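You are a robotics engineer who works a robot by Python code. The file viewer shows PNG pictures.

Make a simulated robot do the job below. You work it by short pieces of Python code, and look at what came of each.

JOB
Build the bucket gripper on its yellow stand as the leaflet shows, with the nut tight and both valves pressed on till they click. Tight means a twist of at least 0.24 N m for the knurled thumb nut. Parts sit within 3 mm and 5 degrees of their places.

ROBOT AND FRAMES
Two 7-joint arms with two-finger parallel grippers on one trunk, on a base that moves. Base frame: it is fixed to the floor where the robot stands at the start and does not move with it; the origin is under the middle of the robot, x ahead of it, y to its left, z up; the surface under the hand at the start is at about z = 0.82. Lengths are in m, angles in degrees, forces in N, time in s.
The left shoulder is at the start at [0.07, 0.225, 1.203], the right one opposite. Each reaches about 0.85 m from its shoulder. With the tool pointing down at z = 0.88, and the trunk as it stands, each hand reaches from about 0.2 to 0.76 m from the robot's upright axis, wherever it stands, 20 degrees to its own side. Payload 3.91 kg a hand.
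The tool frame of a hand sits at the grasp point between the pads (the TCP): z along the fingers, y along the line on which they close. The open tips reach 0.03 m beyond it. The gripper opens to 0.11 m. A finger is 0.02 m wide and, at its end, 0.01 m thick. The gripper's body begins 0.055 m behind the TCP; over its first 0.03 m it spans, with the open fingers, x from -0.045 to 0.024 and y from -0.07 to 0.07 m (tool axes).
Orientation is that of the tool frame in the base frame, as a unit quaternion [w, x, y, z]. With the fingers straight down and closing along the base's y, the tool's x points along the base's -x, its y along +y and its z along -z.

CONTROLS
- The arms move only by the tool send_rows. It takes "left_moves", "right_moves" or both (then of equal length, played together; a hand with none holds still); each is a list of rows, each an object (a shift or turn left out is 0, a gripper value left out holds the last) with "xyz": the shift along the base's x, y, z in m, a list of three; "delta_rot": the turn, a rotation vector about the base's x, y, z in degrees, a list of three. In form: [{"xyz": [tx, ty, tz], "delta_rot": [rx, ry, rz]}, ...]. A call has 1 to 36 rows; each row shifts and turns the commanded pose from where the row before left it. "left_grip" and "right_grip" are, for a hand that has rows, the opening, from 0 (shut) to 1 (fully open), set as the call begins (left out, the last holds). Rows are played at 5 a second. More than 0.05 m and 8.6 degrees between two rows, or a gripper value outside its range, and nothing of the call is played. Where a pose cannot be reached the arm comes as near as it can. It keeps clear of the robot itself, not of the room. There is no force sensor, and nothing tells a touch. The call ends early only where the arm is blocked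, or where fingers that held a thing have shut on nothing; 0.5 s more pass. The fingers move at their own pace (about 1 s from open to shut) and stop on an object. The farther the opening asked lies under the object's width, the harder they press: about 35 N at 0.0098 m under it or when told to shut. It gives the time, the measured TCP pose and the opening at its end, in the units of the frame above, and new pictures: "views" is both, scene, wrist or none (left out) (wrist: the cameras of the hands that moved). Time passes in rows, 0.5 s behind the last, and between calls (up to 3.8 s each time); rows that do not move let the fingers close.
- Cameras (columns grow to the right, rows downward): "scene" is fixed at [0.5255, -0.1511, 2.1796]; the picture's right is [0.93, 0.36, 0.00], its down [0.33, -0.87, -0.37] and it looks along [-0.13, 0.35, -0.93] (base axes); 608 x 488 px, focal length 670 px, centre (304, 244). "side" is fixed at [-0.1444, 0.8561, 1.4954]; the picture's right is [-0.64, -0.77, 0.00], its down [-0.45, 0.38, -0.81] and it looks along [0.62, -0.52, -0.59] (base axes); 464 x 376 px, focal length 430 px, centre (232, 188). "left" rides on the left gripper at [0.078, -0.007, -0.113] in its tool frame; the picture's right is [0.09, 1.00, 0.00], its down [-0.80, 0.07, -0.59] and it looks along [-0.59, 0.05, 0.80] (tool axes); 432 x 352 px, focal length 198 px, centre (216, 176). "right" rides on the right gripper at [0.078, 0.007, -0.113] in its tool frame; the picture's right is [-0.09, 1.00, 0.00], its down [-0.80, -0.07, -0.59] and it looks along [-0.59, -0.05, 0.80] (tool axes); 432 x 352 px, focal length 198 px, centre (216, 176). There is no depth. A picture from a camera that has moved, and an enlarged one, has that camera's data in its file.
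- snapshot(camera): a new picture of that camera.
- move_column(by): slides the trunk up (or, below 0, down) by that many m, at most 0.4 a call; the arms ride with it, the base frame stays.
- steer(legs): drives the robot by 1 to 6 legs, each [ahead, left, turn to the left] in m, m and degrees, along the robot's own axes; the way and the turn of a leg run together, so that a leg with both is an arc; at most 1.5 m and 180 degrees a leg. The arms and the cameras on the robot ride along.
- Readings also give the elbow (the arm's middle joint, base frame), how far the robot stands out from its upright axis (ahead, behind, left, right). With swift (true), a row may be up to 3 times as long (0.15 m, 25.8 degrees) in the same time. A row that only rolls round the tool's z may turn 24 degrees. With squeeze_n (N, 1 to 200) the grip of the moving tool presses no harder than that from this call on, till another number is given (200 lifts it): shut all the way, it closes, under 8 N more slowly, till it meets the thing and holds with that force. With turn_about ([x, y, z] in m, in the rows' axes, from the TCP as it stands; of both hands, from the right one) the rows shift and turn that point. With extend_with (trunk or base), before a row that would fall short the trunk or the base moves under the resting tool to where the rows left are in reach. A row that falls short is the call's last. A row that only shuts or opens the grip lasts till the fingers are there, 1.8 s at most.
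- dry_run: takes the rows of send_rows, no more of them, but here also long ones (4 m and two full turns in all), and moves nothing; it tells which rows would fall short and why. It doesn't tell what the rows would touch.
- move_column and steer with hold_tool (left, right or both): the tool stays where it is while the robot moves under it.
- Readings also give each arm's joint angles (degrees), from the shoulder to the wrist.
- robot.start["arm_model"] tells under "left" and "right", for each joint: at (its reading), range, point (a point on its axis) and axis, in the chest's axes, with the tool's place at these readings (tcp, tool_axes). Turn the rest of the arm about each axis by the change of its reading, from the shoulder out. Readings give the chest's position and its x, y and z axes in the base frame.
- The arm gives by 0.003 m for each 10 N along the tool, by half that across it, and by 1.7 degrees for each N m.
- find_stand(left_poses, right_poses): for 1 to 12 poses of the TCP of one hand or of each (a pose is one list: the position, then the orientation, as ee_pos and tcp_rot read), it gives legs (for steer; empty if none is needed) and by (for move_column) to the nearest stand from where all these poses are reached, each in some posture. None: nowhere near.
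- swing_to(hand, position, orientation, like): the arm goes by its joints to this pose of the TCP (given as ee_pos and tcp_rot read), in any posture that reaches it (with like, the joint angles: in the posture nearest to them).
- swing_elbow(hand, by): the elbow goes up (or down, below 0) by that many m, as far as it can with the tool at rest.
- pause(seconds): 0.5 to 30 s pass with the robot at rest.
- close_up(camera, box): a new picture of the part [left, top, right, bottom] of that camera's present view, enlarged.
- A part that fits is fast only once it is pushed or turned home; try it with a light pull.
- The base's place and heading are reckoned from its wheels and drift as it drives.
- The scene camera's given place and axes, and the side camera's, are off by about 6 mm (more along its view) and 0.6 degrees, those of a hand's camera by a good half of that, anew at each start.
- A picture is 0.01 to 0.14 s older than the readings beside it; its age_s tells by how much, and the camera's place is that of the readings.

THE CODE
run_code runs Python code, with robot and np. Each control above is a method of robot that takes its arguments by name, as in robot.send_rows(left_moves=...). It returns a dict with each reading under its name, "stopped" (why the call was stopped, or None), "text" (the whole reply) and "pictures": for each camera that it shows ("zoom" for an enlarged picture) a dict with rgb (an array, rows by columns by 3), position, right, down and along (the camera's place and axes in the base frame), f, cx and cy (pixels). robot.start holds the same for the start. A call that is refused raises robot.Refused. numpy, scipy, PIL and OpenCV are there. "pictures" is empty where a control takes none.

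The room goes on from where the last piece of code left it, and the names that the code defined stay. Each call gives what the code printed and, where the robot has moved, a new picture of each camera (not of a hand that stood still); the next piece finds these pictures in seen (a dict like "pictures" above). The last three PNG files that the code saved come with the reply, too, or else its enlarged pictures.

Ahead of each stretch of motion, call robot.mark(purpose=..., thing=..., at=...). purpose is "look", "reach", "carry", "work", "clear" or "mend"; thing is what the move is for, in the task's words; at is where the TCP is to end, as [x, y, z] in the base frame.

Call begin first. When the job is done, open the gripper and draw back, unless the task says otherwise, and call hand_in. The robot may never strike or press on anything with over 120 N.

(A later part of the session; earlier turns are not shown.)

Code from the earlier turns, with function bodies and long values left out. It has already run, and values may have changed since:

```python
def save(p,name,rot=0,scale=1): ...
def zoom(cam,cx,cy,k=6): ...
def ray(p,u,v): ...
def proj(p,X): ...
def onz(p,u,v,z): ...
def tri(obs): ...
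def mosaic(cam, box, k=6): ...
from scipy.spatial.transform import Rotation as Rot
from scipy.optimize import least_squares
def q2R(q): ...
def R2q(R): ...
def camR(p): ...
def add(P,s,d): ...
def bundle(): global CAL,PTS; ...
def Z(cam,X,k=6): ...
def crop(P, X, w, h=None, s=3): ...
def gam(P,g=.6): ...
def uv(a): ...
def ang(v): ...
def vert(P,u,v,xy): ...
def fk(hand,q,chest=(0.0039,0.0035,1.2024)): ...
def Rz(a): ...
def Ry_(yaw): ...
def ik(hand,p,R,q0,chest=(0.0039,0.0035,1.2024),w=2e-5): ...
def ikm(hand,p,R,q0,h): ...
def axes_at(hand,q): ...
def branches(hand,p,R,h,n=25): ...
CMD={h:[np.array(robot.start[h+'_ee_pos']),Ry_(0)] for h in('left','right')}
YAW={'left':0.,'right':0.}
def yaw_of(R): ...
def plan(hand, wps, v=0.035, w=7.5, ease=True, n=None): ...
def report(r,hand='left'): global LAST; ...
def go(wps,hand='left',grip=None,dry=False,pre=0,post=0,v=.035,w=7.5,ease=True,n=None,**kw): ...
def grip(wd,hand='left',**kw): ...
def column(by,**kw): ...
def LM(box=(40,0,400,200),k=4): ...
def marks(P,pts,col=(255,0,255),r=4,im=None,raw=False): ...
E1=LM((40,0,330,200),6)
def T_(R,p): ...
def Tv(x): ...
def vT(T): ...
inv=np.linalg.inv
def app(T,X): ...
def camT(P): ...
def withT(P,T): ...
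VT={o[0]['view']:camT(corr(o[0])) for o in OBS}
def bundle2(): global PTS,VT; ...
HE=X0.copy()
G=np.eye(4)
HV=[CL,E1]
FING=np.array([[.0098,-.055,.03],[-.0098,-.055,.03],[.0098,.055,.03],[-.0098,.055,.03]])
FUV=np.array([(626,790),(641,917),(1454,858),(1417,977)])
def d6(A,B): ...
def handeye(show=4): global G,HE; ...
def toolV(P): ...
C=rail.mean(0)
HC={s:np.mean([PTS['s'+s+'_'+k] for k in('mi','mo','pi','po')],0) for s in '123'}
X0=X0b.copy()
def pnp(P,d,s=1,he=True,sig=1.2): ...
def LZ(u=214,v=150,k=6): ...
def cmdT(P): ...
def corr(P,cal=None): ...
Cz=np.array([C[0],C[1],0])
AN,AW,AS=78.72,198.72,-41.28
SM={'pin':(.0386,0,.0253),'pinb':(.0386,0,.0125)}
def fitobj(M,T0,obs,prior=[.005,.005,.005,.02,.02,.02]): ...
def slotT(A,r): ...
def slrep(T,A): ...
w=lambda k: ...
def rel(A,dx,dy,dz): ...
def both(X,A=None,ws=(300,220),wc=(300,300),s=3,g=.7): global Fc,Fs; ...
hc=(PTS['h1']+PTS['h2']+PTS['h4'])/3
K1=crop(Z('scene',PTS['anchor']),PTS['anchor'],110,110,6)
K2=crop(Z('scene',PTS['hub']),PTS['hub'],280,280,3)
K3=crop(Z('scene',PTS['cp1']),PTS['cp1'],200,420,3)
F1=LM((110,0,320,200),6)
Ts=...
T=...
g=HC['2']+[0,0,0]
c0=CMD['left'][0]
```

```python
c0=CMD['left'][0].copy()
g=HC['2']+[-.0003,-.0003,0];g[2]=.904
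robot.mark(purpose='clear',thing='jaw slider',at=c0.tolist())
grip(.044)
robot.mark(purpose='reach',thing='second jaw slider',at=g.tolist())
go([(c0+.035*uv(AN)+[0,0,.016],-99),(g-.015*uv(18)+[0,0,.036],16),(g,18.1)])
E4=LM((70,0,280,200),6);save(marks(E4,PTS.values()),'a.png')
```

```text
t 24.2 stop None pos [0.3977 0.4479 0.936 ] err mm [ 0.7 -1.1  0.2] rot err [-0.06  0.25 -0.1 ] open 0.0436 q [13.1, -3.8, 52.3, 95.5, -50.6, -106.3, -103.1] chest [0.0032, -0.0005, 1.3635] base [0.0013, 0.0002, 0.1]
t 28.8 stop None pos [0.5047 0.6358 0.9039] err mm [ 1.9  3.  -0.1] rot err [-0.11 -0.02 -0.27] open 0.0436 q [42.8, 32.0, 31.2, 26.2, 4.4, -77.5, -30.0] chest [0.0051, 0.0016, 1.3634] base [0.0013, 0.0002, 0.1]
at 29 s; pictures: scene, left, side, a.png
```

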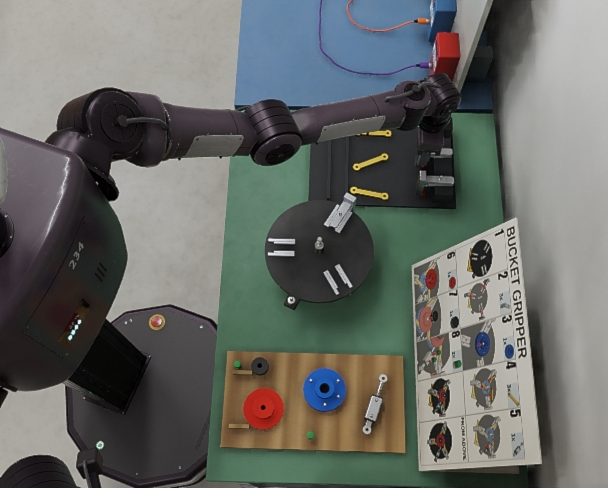

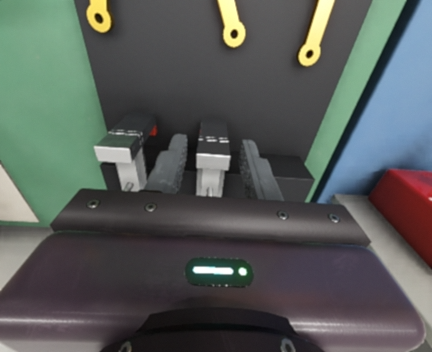

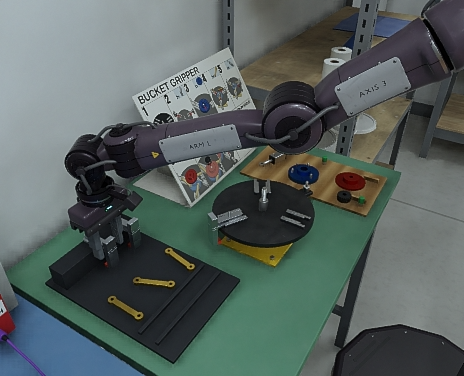

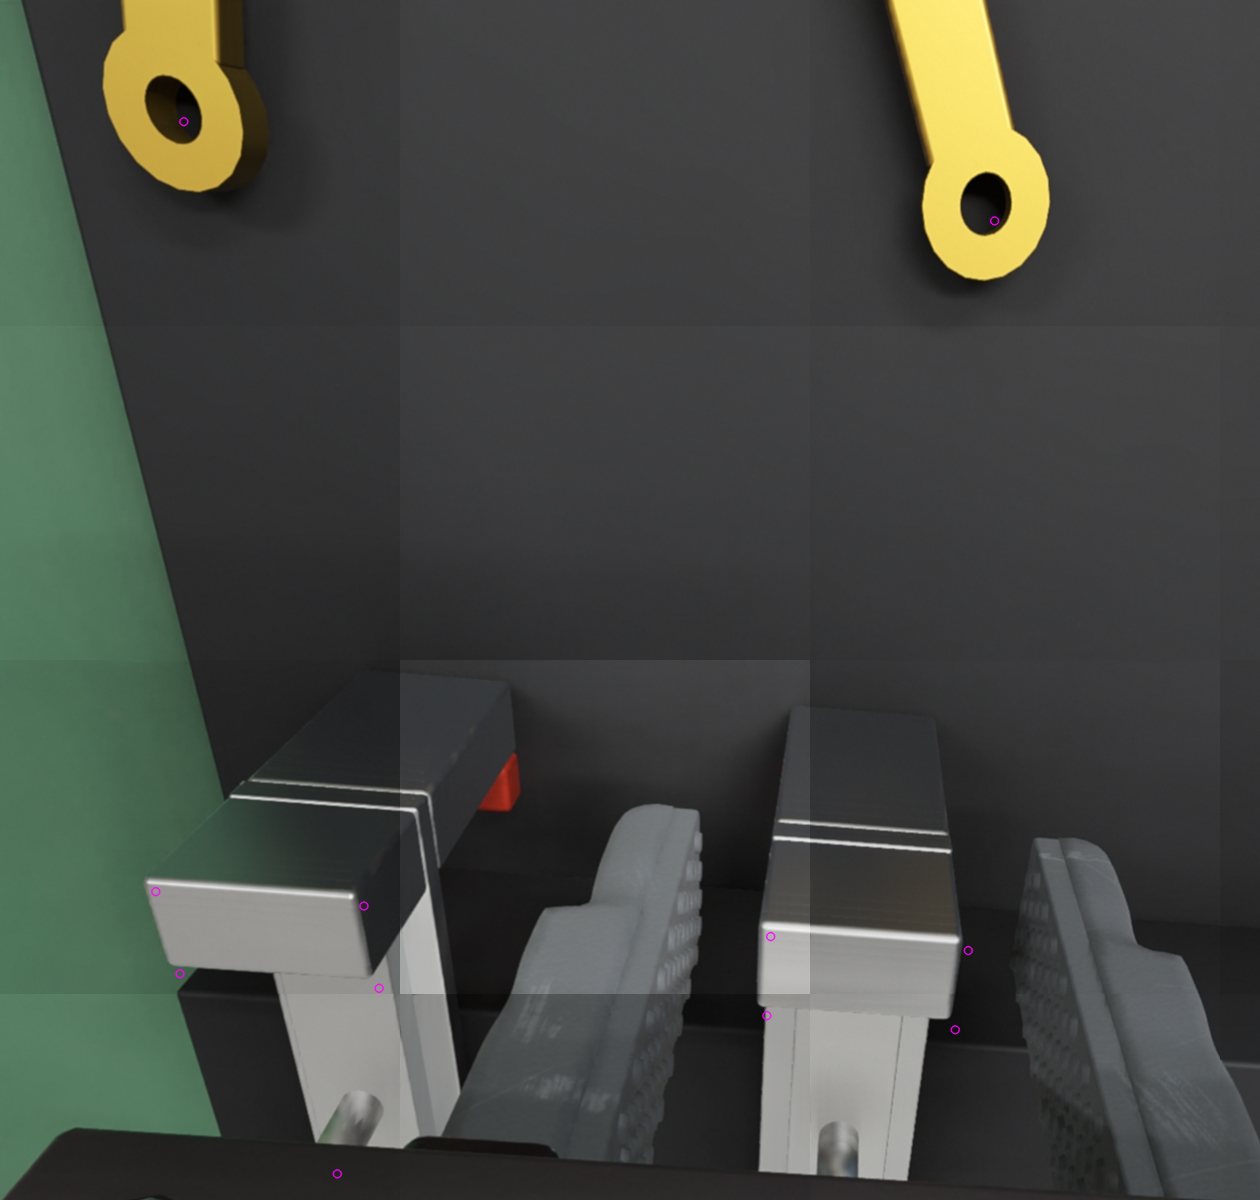

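```python
T4=pnp(E4,dict(l1b=(173.5,109),l2b=(986,204),s1_mo=(145,879),s1_po=(356,893),s1_pi=(372,977),s1_mi=(170,964),s2_mo=(762,924),s2_po=(961,938),s2_pi=(951,1019),s2_mi=(758,1005)))
grip(0)
c0=CMD['left'][0].copy()
p=Cz+.177*uv(AS)+[0,0,.9405]
robot.mark(purpose='carry',thing='second jaw slider',at=(Cz+.1233*uv(AS)+[0,0,.937]).tolist())
go([(c0+[-.006,-.004,.06],22),([.495,.56,.99],42),([.507,.25,.968],130),(p,AS+180)])
both(Cz+.13*uv(AS)+[0,0,.915],ws=(200,300))
F1=LM((70,0,360,200),6);save(marks(F1,PTS.values()),'c.png',0,.5)
```

```text
pnp res [-0.4 -0.4  1.1  1.5  0.5  1.1 -1.8  1.  -1.7  0.3  0.6 -1.   0.7  0.   0.5 -0.2 -2.1 -1.   1.5 -0.9]
tool [0.5049 0.6343 0.9057] vis-cmd [ 2.18  1.5   1.67 -0.06 -0.04 -0.25] vis-camread [ 0.95 -0.88  0.45  0.07  0.06  0.18] vis-read [ 0.24 -1.47  1.77  0.05 -0.03  0.02]
t 30.5 stop None pos [0.5043 0.6344 0.9042] err mm [1.5 1.6 0.2] rot err [-0.13  0.1   0.2 ] open 0.0236 q [42.0, 31.4, 31.6, 27.7, 4.8, -78.3, -29.8] chest [0.0055, 0.0017, 1.3634] base [0.0013, 0.0002, 0.1]
t 36.5 stop None pos [0.5069 0.2145 0.9391] err mm [ 0.1  2.5 -1.4] rot err [0.15 0.07 0.06] open 0.0236 q [11.2, 0.0, -1.8, 91.1, 1.5, -102.2, 139.1] chest [0.0043, -0.0005, 1.3639] base [0.0013, 0.0002, 0.1]
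at 36 s; pictures: scene, left, side, a.png, b.png, c.png
```

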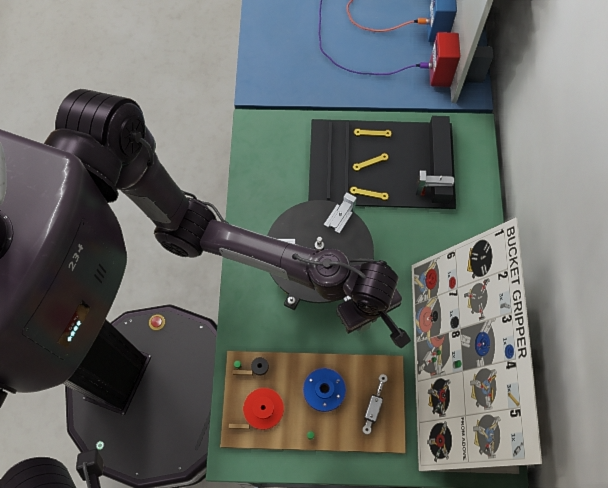

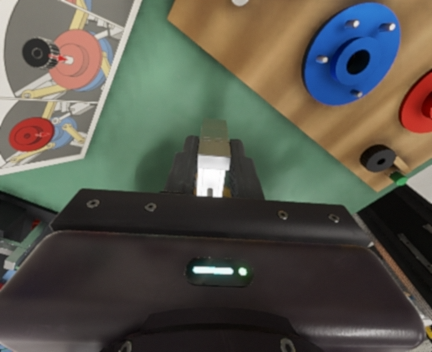

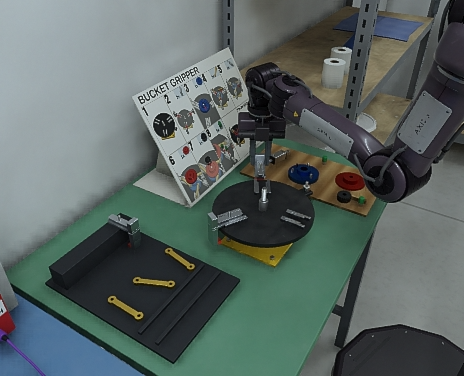

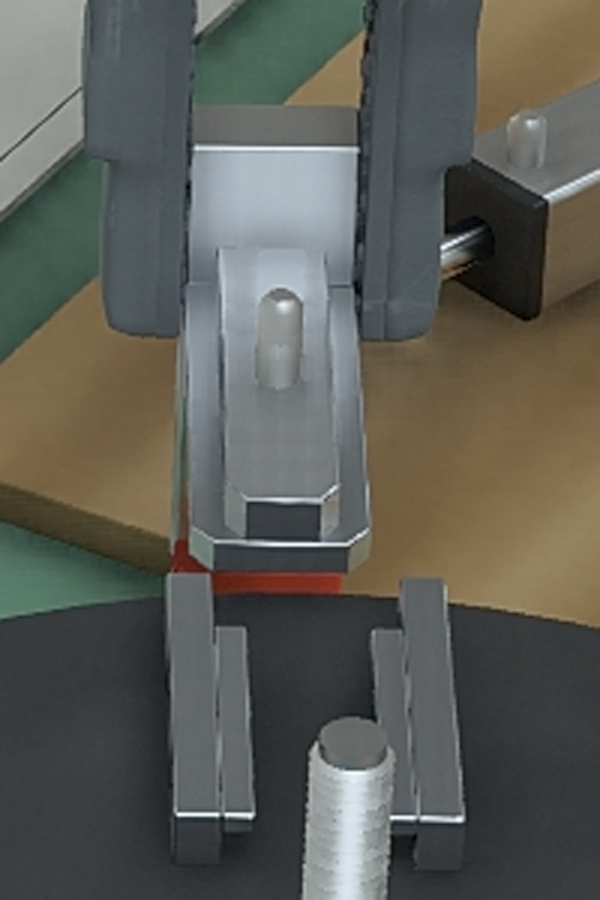

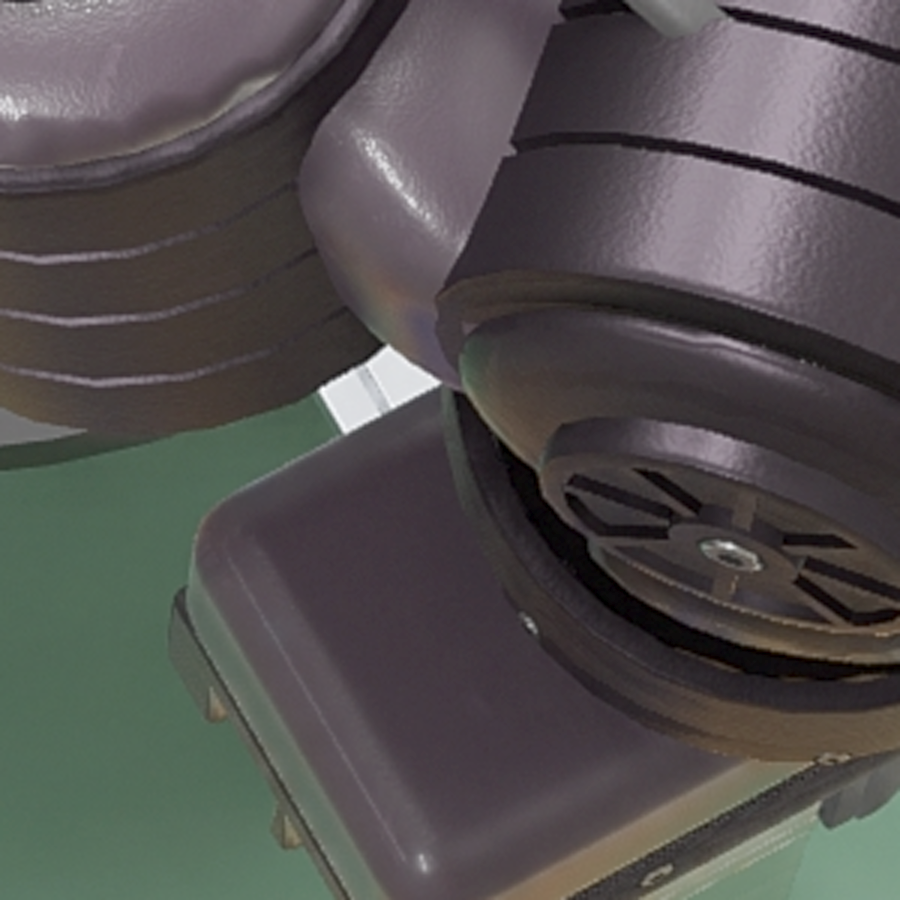

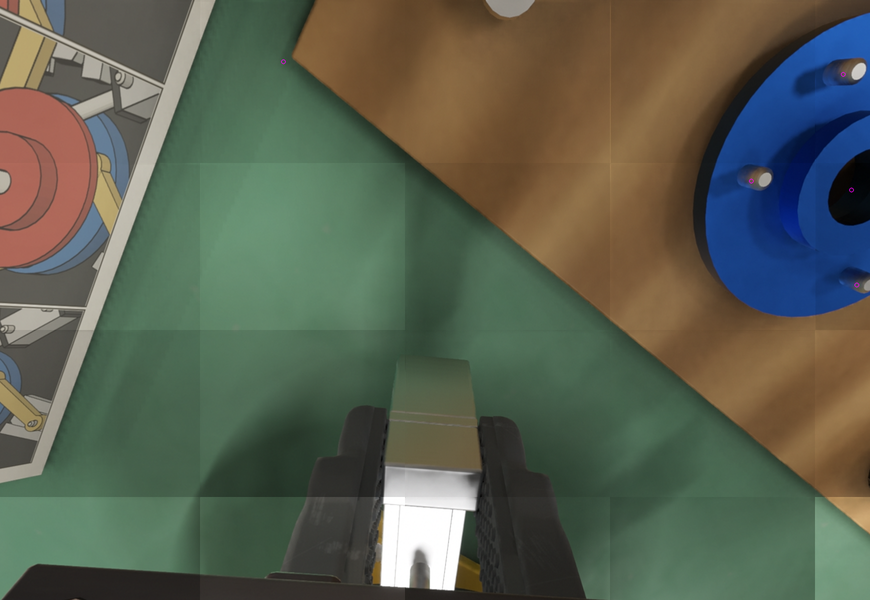

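```python
F1=LM((160,0,432,200),6);save(marks(F1,PTS.values()),'c.png')
```

```text
at 36 s; pictures: c.png
```

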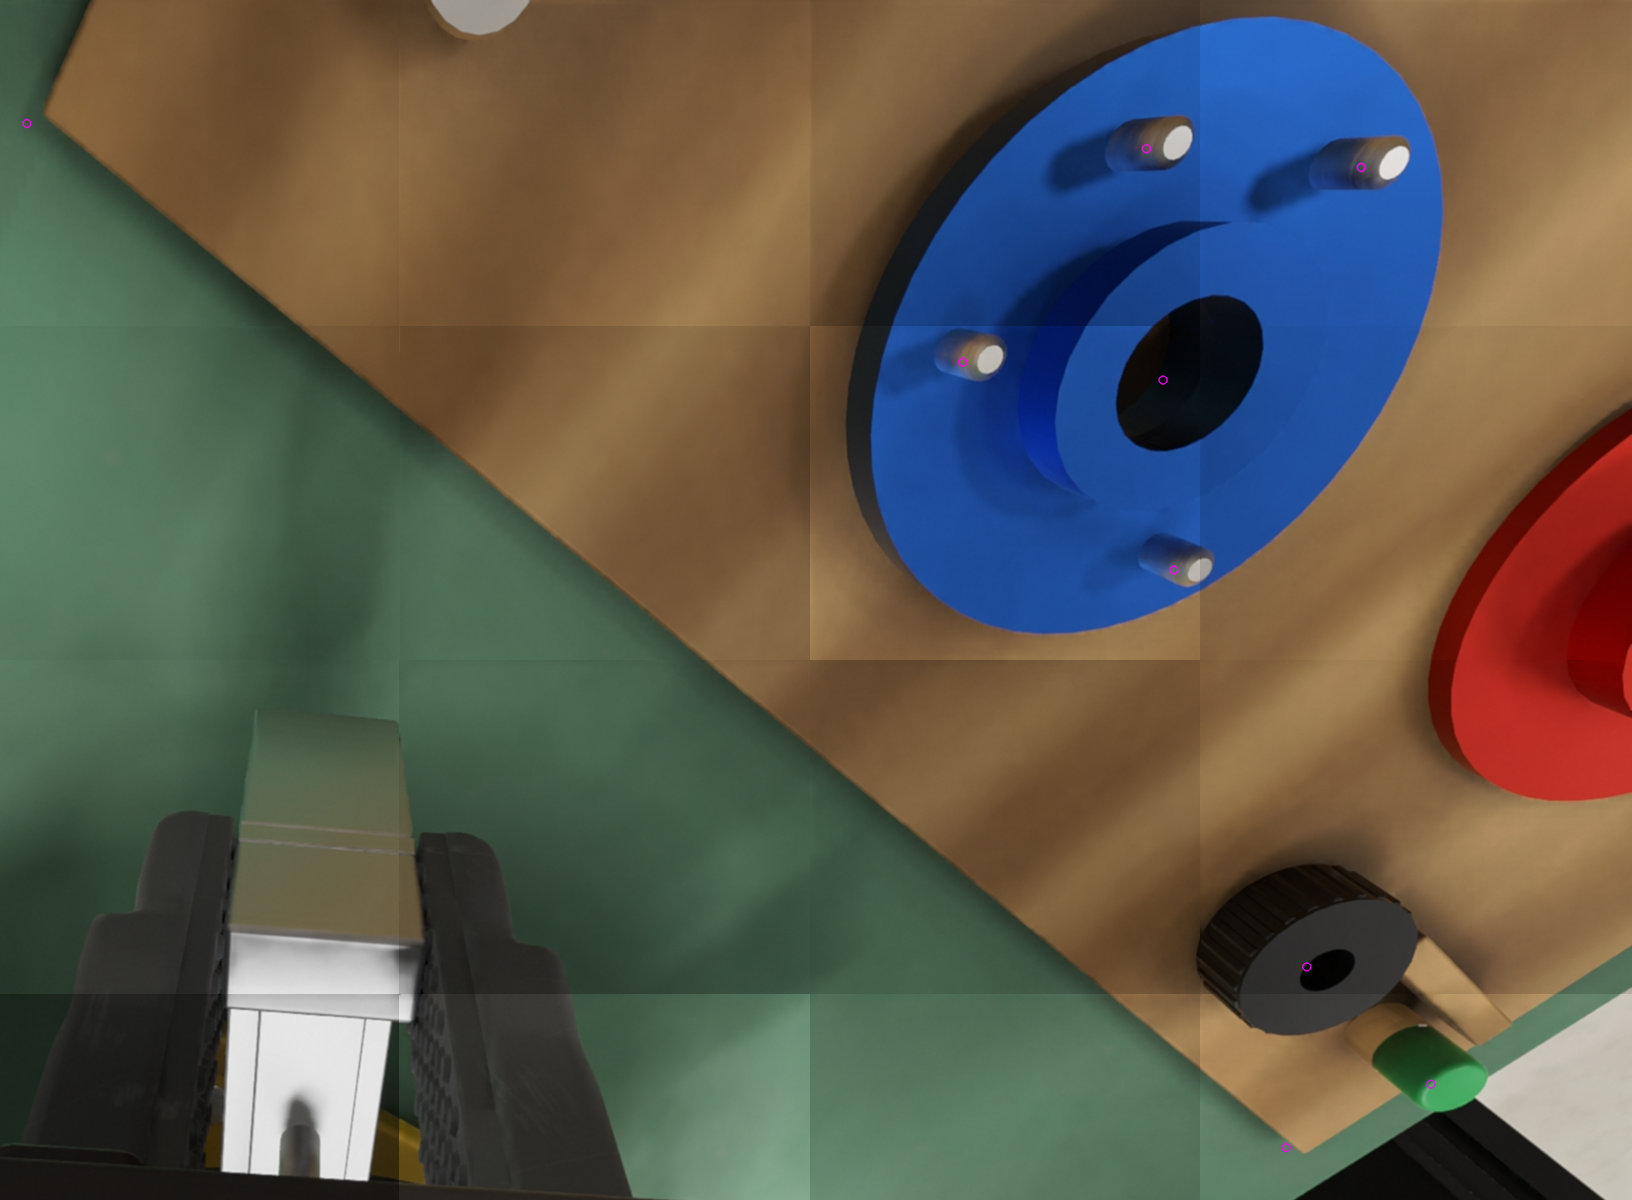

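```python
def handeye(show=4):
    global HE,G
    def f(x):
        H=X0@Tv(x[:6]);g=Tv(x[6:12]);r=[x[:6]/[.002,.002,.003,.004,.004,.004],x[6:12]/[.003,.003,.003,.0007,.0007,.004]]
        r.append(((proj(withT(E1,H),FING)-FUV)/3).ravel())
        for P in HV:
            T=g@VT[P['view']]@inv(H)
            r.append(d6(T,camT(P)@inv(X0))/[.8,.8,.8,.15,.15,.15])
            if 'tool' in P: r.append(d6(T,T_(P['tool'][1],P['tool'][0]))/[.8,.8,.8,.15,.15,.15])
        return np.concatenate(r)
    s=least_squares(f,np.zeros(12),x_scale=.001,loss='soft_l1',f_scale=2);HE=X0@Tv(s.x[:6]);G=Tv(s.x[6:])
    print('HE',(s.x[:3]*1000).round(2),np.degrees(s.x[3:6]).round(2),'G',(s.x[6:9]*1000).round(2),np.degrees(s.x[9:]).round(2),'fing',(s.fun[12:20]*3).round(1))
T=pnp(F1,dict(h3=(1177.5,142.5),h4=(1394,162),h2=(990,359),h1=(1199,570),hub=(1189,374),nut=(1327,970),v1=(1454,1086),b2=(44,115),b1=(1305,1153)))
SLH=dict(hor=(229,929),hol=(422,944),hil=(410,1022),hir=(226,1007),jor=(255,710),jol=(397,721))
Ts=fitobj(SM,slotT(AS,.177),[(Fs,1,dict(pin=(282,294),scr=(225,484),snr=(247,501),snl=(321,503),scl=(342,487),fcr=(189,527),fnr=(213,542),fnl=(350,544),fcl=(371,531),hir=(191,147),hil=(360,150))),(F1,1,SLH)])
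slrep(Ts,AS);print((inv(T)@Ts).round(4));handeye()
print(proj(corr(Fs),[PTS['Sb_io'],PTS['Sa_io'],PTS['Sb_oo']]))
```

```text
pnp res [-0.4 -0.4  0.2 -0.7 -1.3 -0.9  0.4 -1.2  2.   2.5  1.2 -0.1 -1.4  2.4  0.2  1.3 -1.3 -1. ]
tool [0.5082 0.2148 0.9403] vis-cmd [ 1.45  2.78 -0.19  0.07 -0.17 -0.  ] vis-camread [ 1.17  0.34  0.54 -0.03 -0.28 -0.06] vis-read [ 1.33  0.31  1.21 -0.08 -0.23 -0.06]
res [-0.3  0.5  1.4 -1.6 -0.6 -1.3  0.7 -1.7 -1.9 -2.1  2.2  0.6 -0.7  2.2  0.7  2.6 -1.5  0.1 -0.9  1.1  0.2  1.2 -1.6 -0.6  4.5 -0.7  4.   0.8 -2.   2.2  0.2
 -1.  -0.2 -0. ]
head [-178.39   -3.12    3.77] pin [-139.79   -3.08    3.69] nose [-109.79   -3.05    3.63] rot [-0.24  0.12  0.06]
[[-1.      0.001  -0.0007  0.0021]
 [ 0.001   1.      0.0014  0.    ]
 [ 0.0007  0.0014 -1.      0.0313]
 [ 0.      0.      0.      1.    ]]
HE [ 0.28  1.15 -2.11] [0.09 0.39 0.05] G [-0.8  -0.38 -0.9 ] [0.02 0.02 0.08] fing [ 4.1  1.1  5.9  4.7 -1.4  0.3 -3.3  2.3]
[[176.4239 815.4164]
 [462.9139 819.8992]
 [168.7478 572.9389]]
at 36 s; pictures: none, as the robot has not moved
```

```python
DOFF=d6(toolV(F1),cmdT(F1))
def predT(P):
    T=cmdT(P);return T_(Rot.from_rotvec(np.radians(DOFF[3:])).as_matrix()@T[:3,:3],T[:3,3]+DOFF[:3]/1000)
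def corr(P,cal=None):
    if P['cam'] in('scene','side'): return withT(P,VT[P['cam']+'0'])
    if P['view'] in VT: return withT(P,VT[P['view']])
    a=predT(P);b=inv(G)@camT(P)@inv(X0);c=inv(G)@T_(P['tool'][1],P['tool'][0])
    return withT(P,a@Tv((vT(inv(a)@b)+vT(inv(a)@c))/3)@HE)
_pnp=pnp
def pnp(P,d,**k):
    global DOFF
    T=_pnp(P,d,**k);DOFF=d6(T,cmdT(P));return T
y=YAW['left']
go([(rel(AS,2.5,2.8,-2.8),y),(rel(AS,8,3.05,-3.8),y),(rel(AS,15,3.05,-3.9),y)],v=.004)
Fs=crop(Z('side',Cz+.12*uv(AS)+[0,0,.915]),Cz+.12*uv(AS)+[0,0,.915],160,240,4);save(gam(Fs,.7),'a.png')
F1=LM((160,0,432,200),6);save(marks(F1,PTS.values()),'c.png')
```

```text
t 38.1 stop None pos [0.4944 0.2211 0.9363] err mm [ 0.9  1.5 -0.3] rot err [ 0.17 -0.19 -0.3 ] open 0.0236 q [8.4, 0.2, -1.2, 94.1, 1.5, -102.1, 138.1] chest [0.0048, 0.0, 1.3639] base [0.0014, 0.0002, 0.1]
at 38 s; pictures: scene, left, side, a.png, c.png
```

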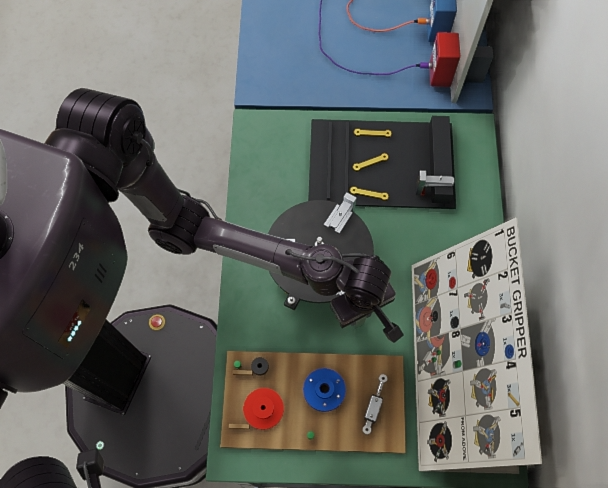

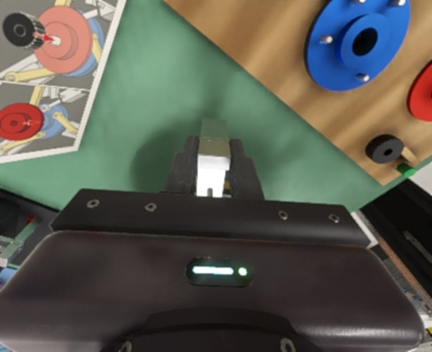

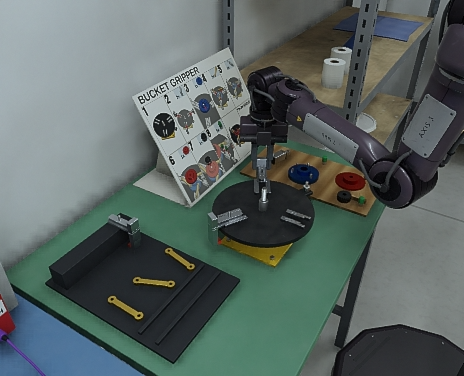

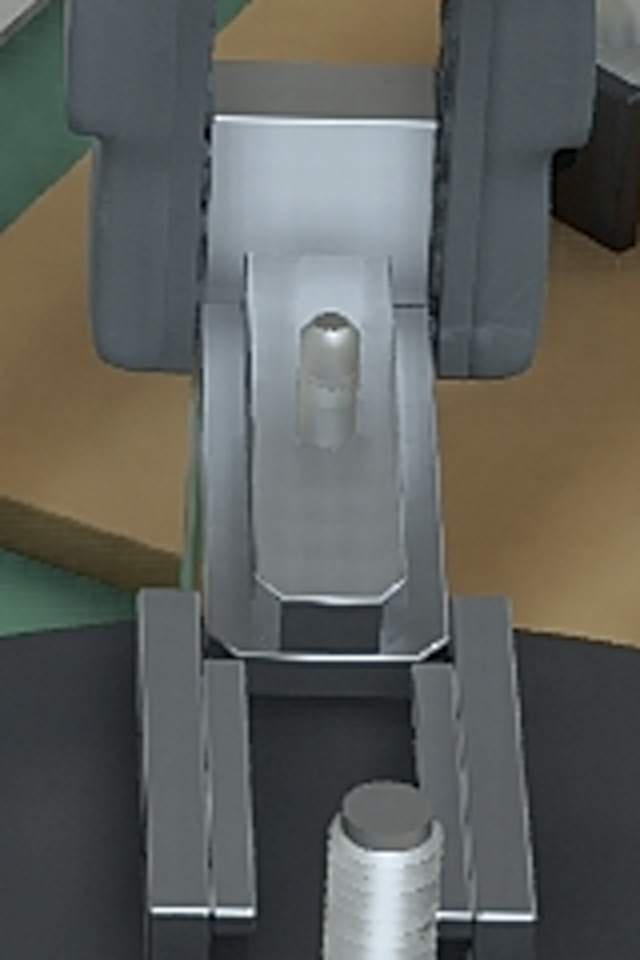

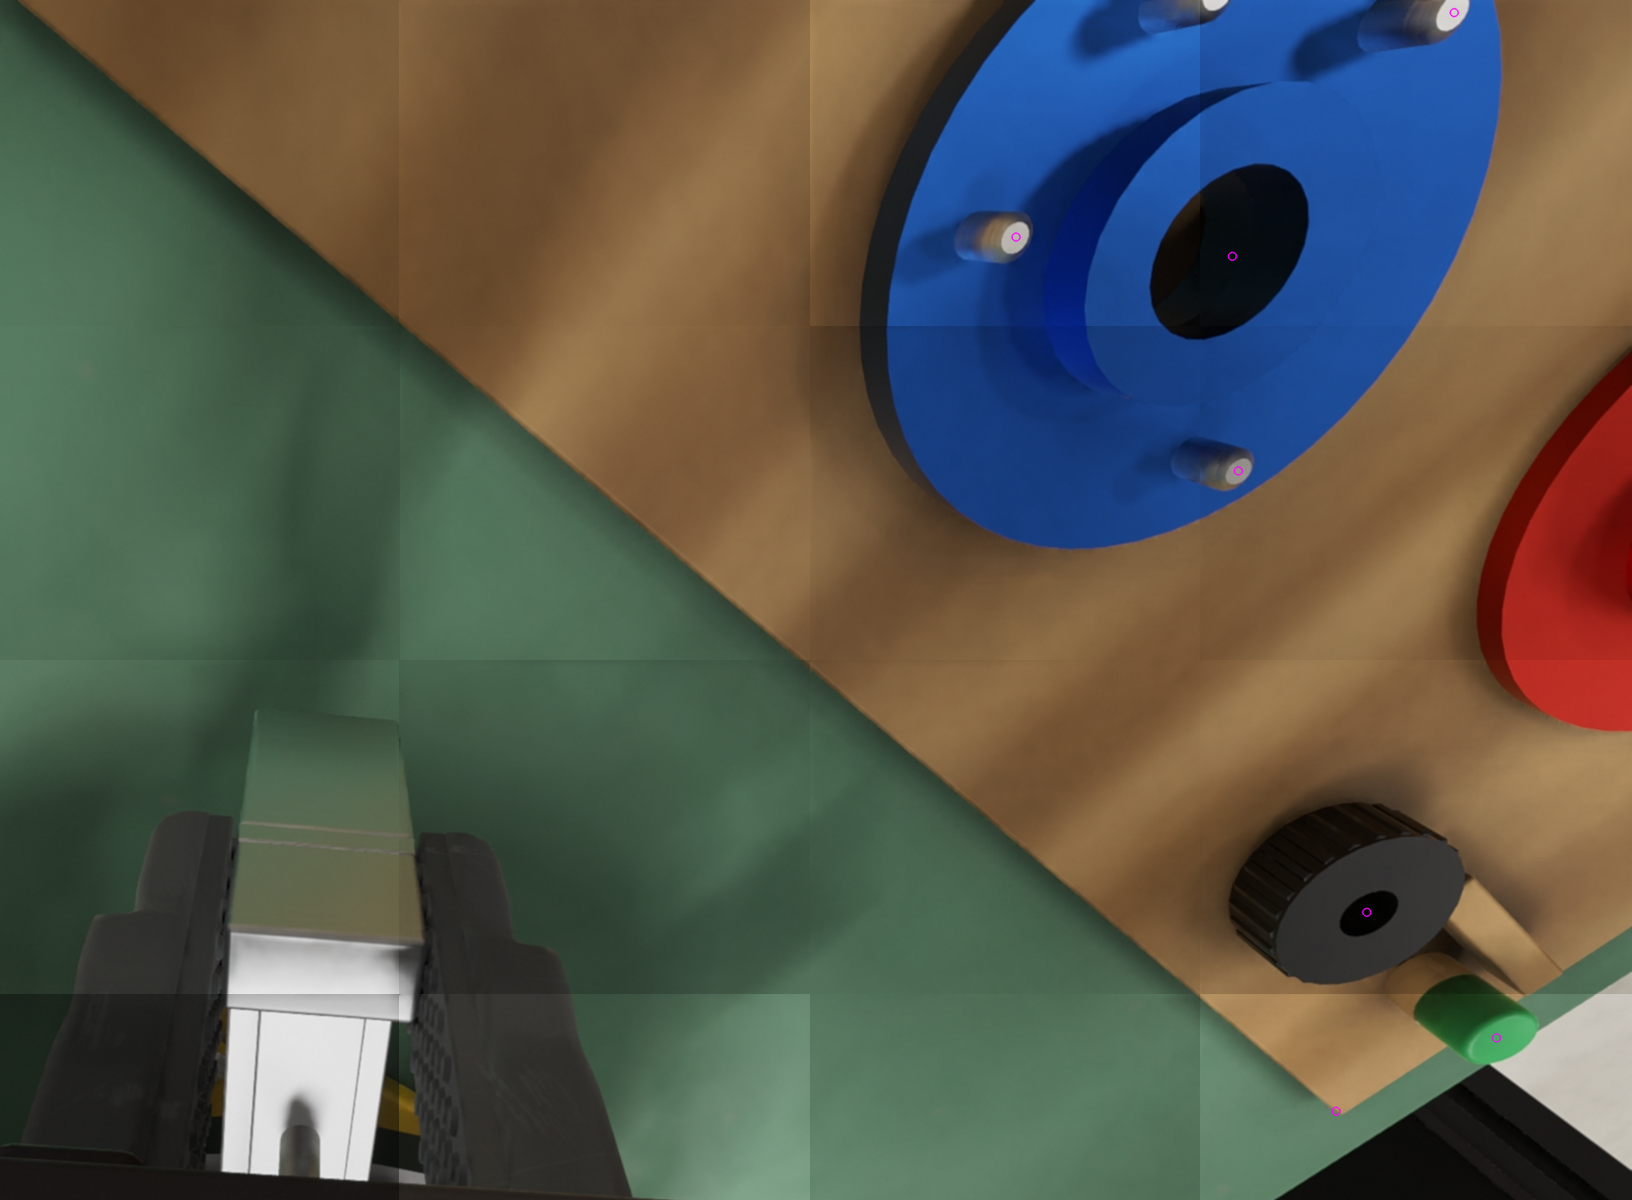

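```python
T=pnp(F1,dict(h4=(1453,11),h2=(1015,238),h1=(1238,471.5),hub=(1229.5,253),nut=(1369,913.5),v1=(1502,1038),b1=(1340,1114)))
Ts=fitobj(SM,slotT(AS,.163),[(Fs,1,dict(pin=(331,321),scr=(255,575),snr=(283,598),snl=(380,601),scl=(407,579),fcr=(206,635),fnr=(238,655),fnl=(420,658),fcl=(448,638),hir=(211,116),hil=(437,123))),(F1,1,SLH)])
slrep(Ts,AS);print((inv(T)@Ts).round(4))
```

```text
pnp res [-0.2 -0.1 -1.2 -0.8  0.3 -0.7  1.6  2.7  0.8 -0.3 -1.1  1.  -0.1 -1. ]
tool [0.4947 0.2213 0.9366] vis-cmd [ 1.2   1.71 -0.02  0.08 -0.37 -0.45] vis-camread [ 0.35  0.04 -0.55 -0.1  -0.22 -0.07] vis-read [ 0.29  0.24  0.28 -0.1  -0.18 -0.15]
res [-0.3 -0.5  0.4 -1.2 -0.9 -0.7  1.7 -1.  -0.3 -1.3  1.3 -0.5 -1.6  1.5  1.   2.3 -1.   0.9 -1.6  2.1  0.2  1.3 -1.8 -0.5  4.7 -0.8  4.2  0.9 -2.   2.4  0.3
 -0.9 -0.  -0.1]
head [-164.46    0.6     0.76] pin [-125.86    0.4     0.64] nose [-95.86   0.25   0.54] rot [-0.35  0.19 -0.29]
[[-1.      0.0028  0.0007  0.0026]
 [ 0.0028  1.      0.0009 -0.0002]
 [-0.0007  0.0009 -1.      0.0306]
 [ 0.      0.      0.      1.    ]]
at 38 s; pictures: none, as the robot has not moved
```

```python
y=YAW['left']+.2
robot.mark(purpose='work',thing='second jaw slider',at=rel(AS,40.4,-.4,-.6).tolist())
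go([(rel(AS,2.5,-.3,-.9),y),(rel(AS,9,-.4,-.9),y),(rel(AS,40.4,-.4,-.6),y)],v=.005)
X=Cz+.085*uv(AS)+[0,0,.918]
Fs=crop(Z('side',X),X,160,220,4);save(gam(Fs,.7),'a.png')
F1=LM((160,100,432,200),6);save(marks(F1,PTS.values()),'c.png')
```

```text
t 40.6 stop None pos [0.4631 0.2481 0.9364] err mm [-0.3  1.5  0.4] rot err [ 0.15  0.07 -0.03] open 0.0229 q [3.0, 0.5, 3.0, 100.2, 1.4, -103.2, 134.4] chest [0.0044, -0.0008, 1.3639] base [0.0012, 0.0003, 0.1]
at 41 s; pictures: scene, left, side, a.png, c.png
```

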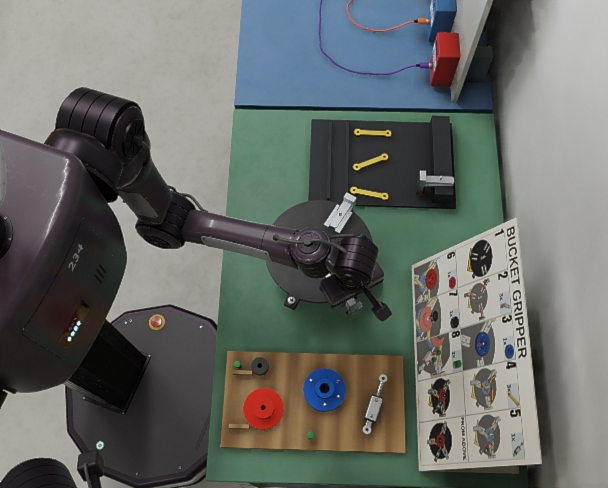

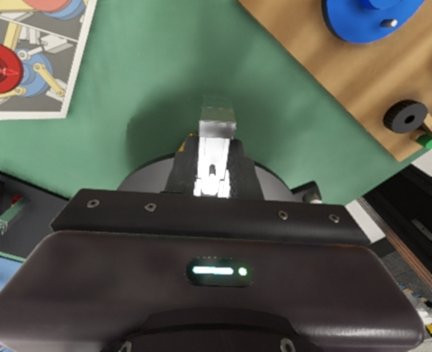

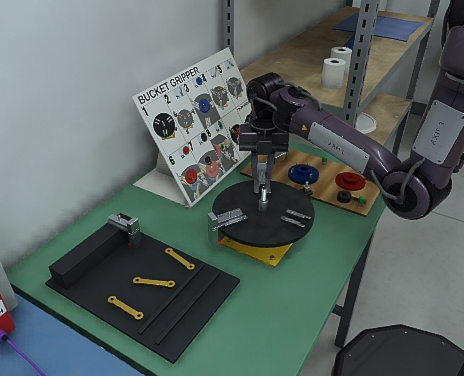

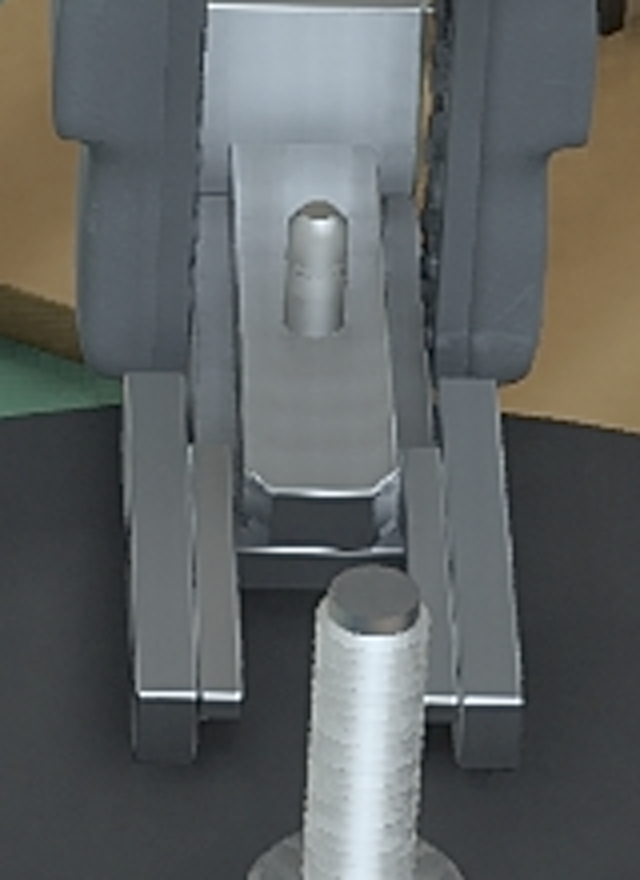

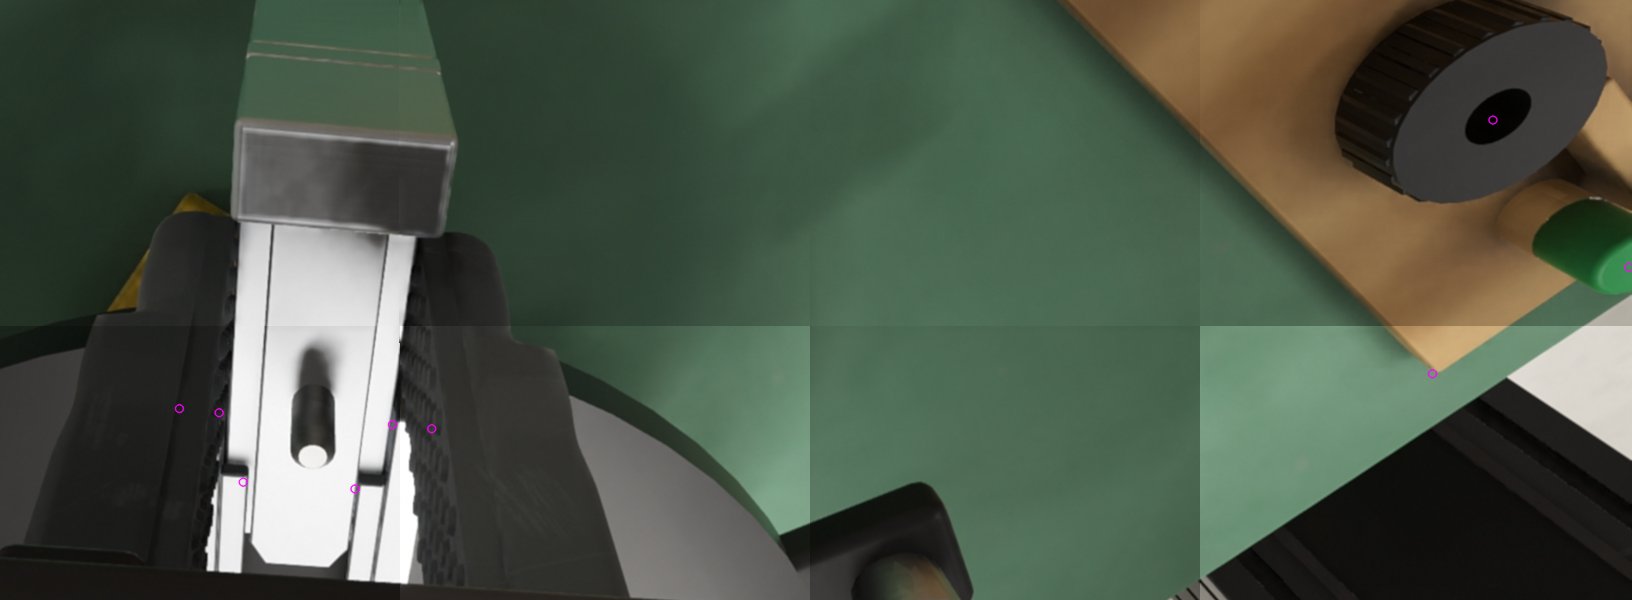

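```python
F1=LM((110,0,432,200),6);save(F1,'c.png')
Fl=LZ(214,165);save(Fl,'b.png',0,3)
X=Cz+.1*uv(AS)+[0,0,.918]
Fs=crop(Z('side',X),X,160,240,5);save(gam(Fs,.7),'a.png')
print(LAST['text'])
```

```text
t: 40.6
left_ee_pos: [0.4631, 0.2481, 0.9364]
left_tcp_rot: [-0.001, 0.936, -0.351, -0.001]
left_opening: 0.0229
left_joint angles: [3.0, 0.5, 3.0, 100.2, 1.4, -103.2, 134.4]
left_elbow: [0.1044, 0.2309, 1.0658]
right_ee_pos: [0.3303, -0.2537, 1.2612]
right_tcp_rot: [-0.002, 0.383, 0.924, -0.002]
right_opening: 0.11
right_joint angles: [163.7, 58.5, -134.2, 135.5, -84.1, 39.0, -160.3]
right_elbow: [0.1289, -0.4719, 1.5206]
left joints allow a turn about the tool's z of: [120.0, -80.0]
trunk travel left (down, up): [-0.859, 0.081]
robot x, y, heading: [0.0012, 0.0003, 0.1]
stands out: [0.553, 0.265, 0.306, 0.549]
chest position: [0.0044, -0.0008, 1.3639]
chest axes: [[1.0, 0.0005, -0.0034], [-0.0005, 1.0, 0.001], [0.0034, -0.001, 1.0]]
at 41 s; pictures: c.png, b.png, a.png
```

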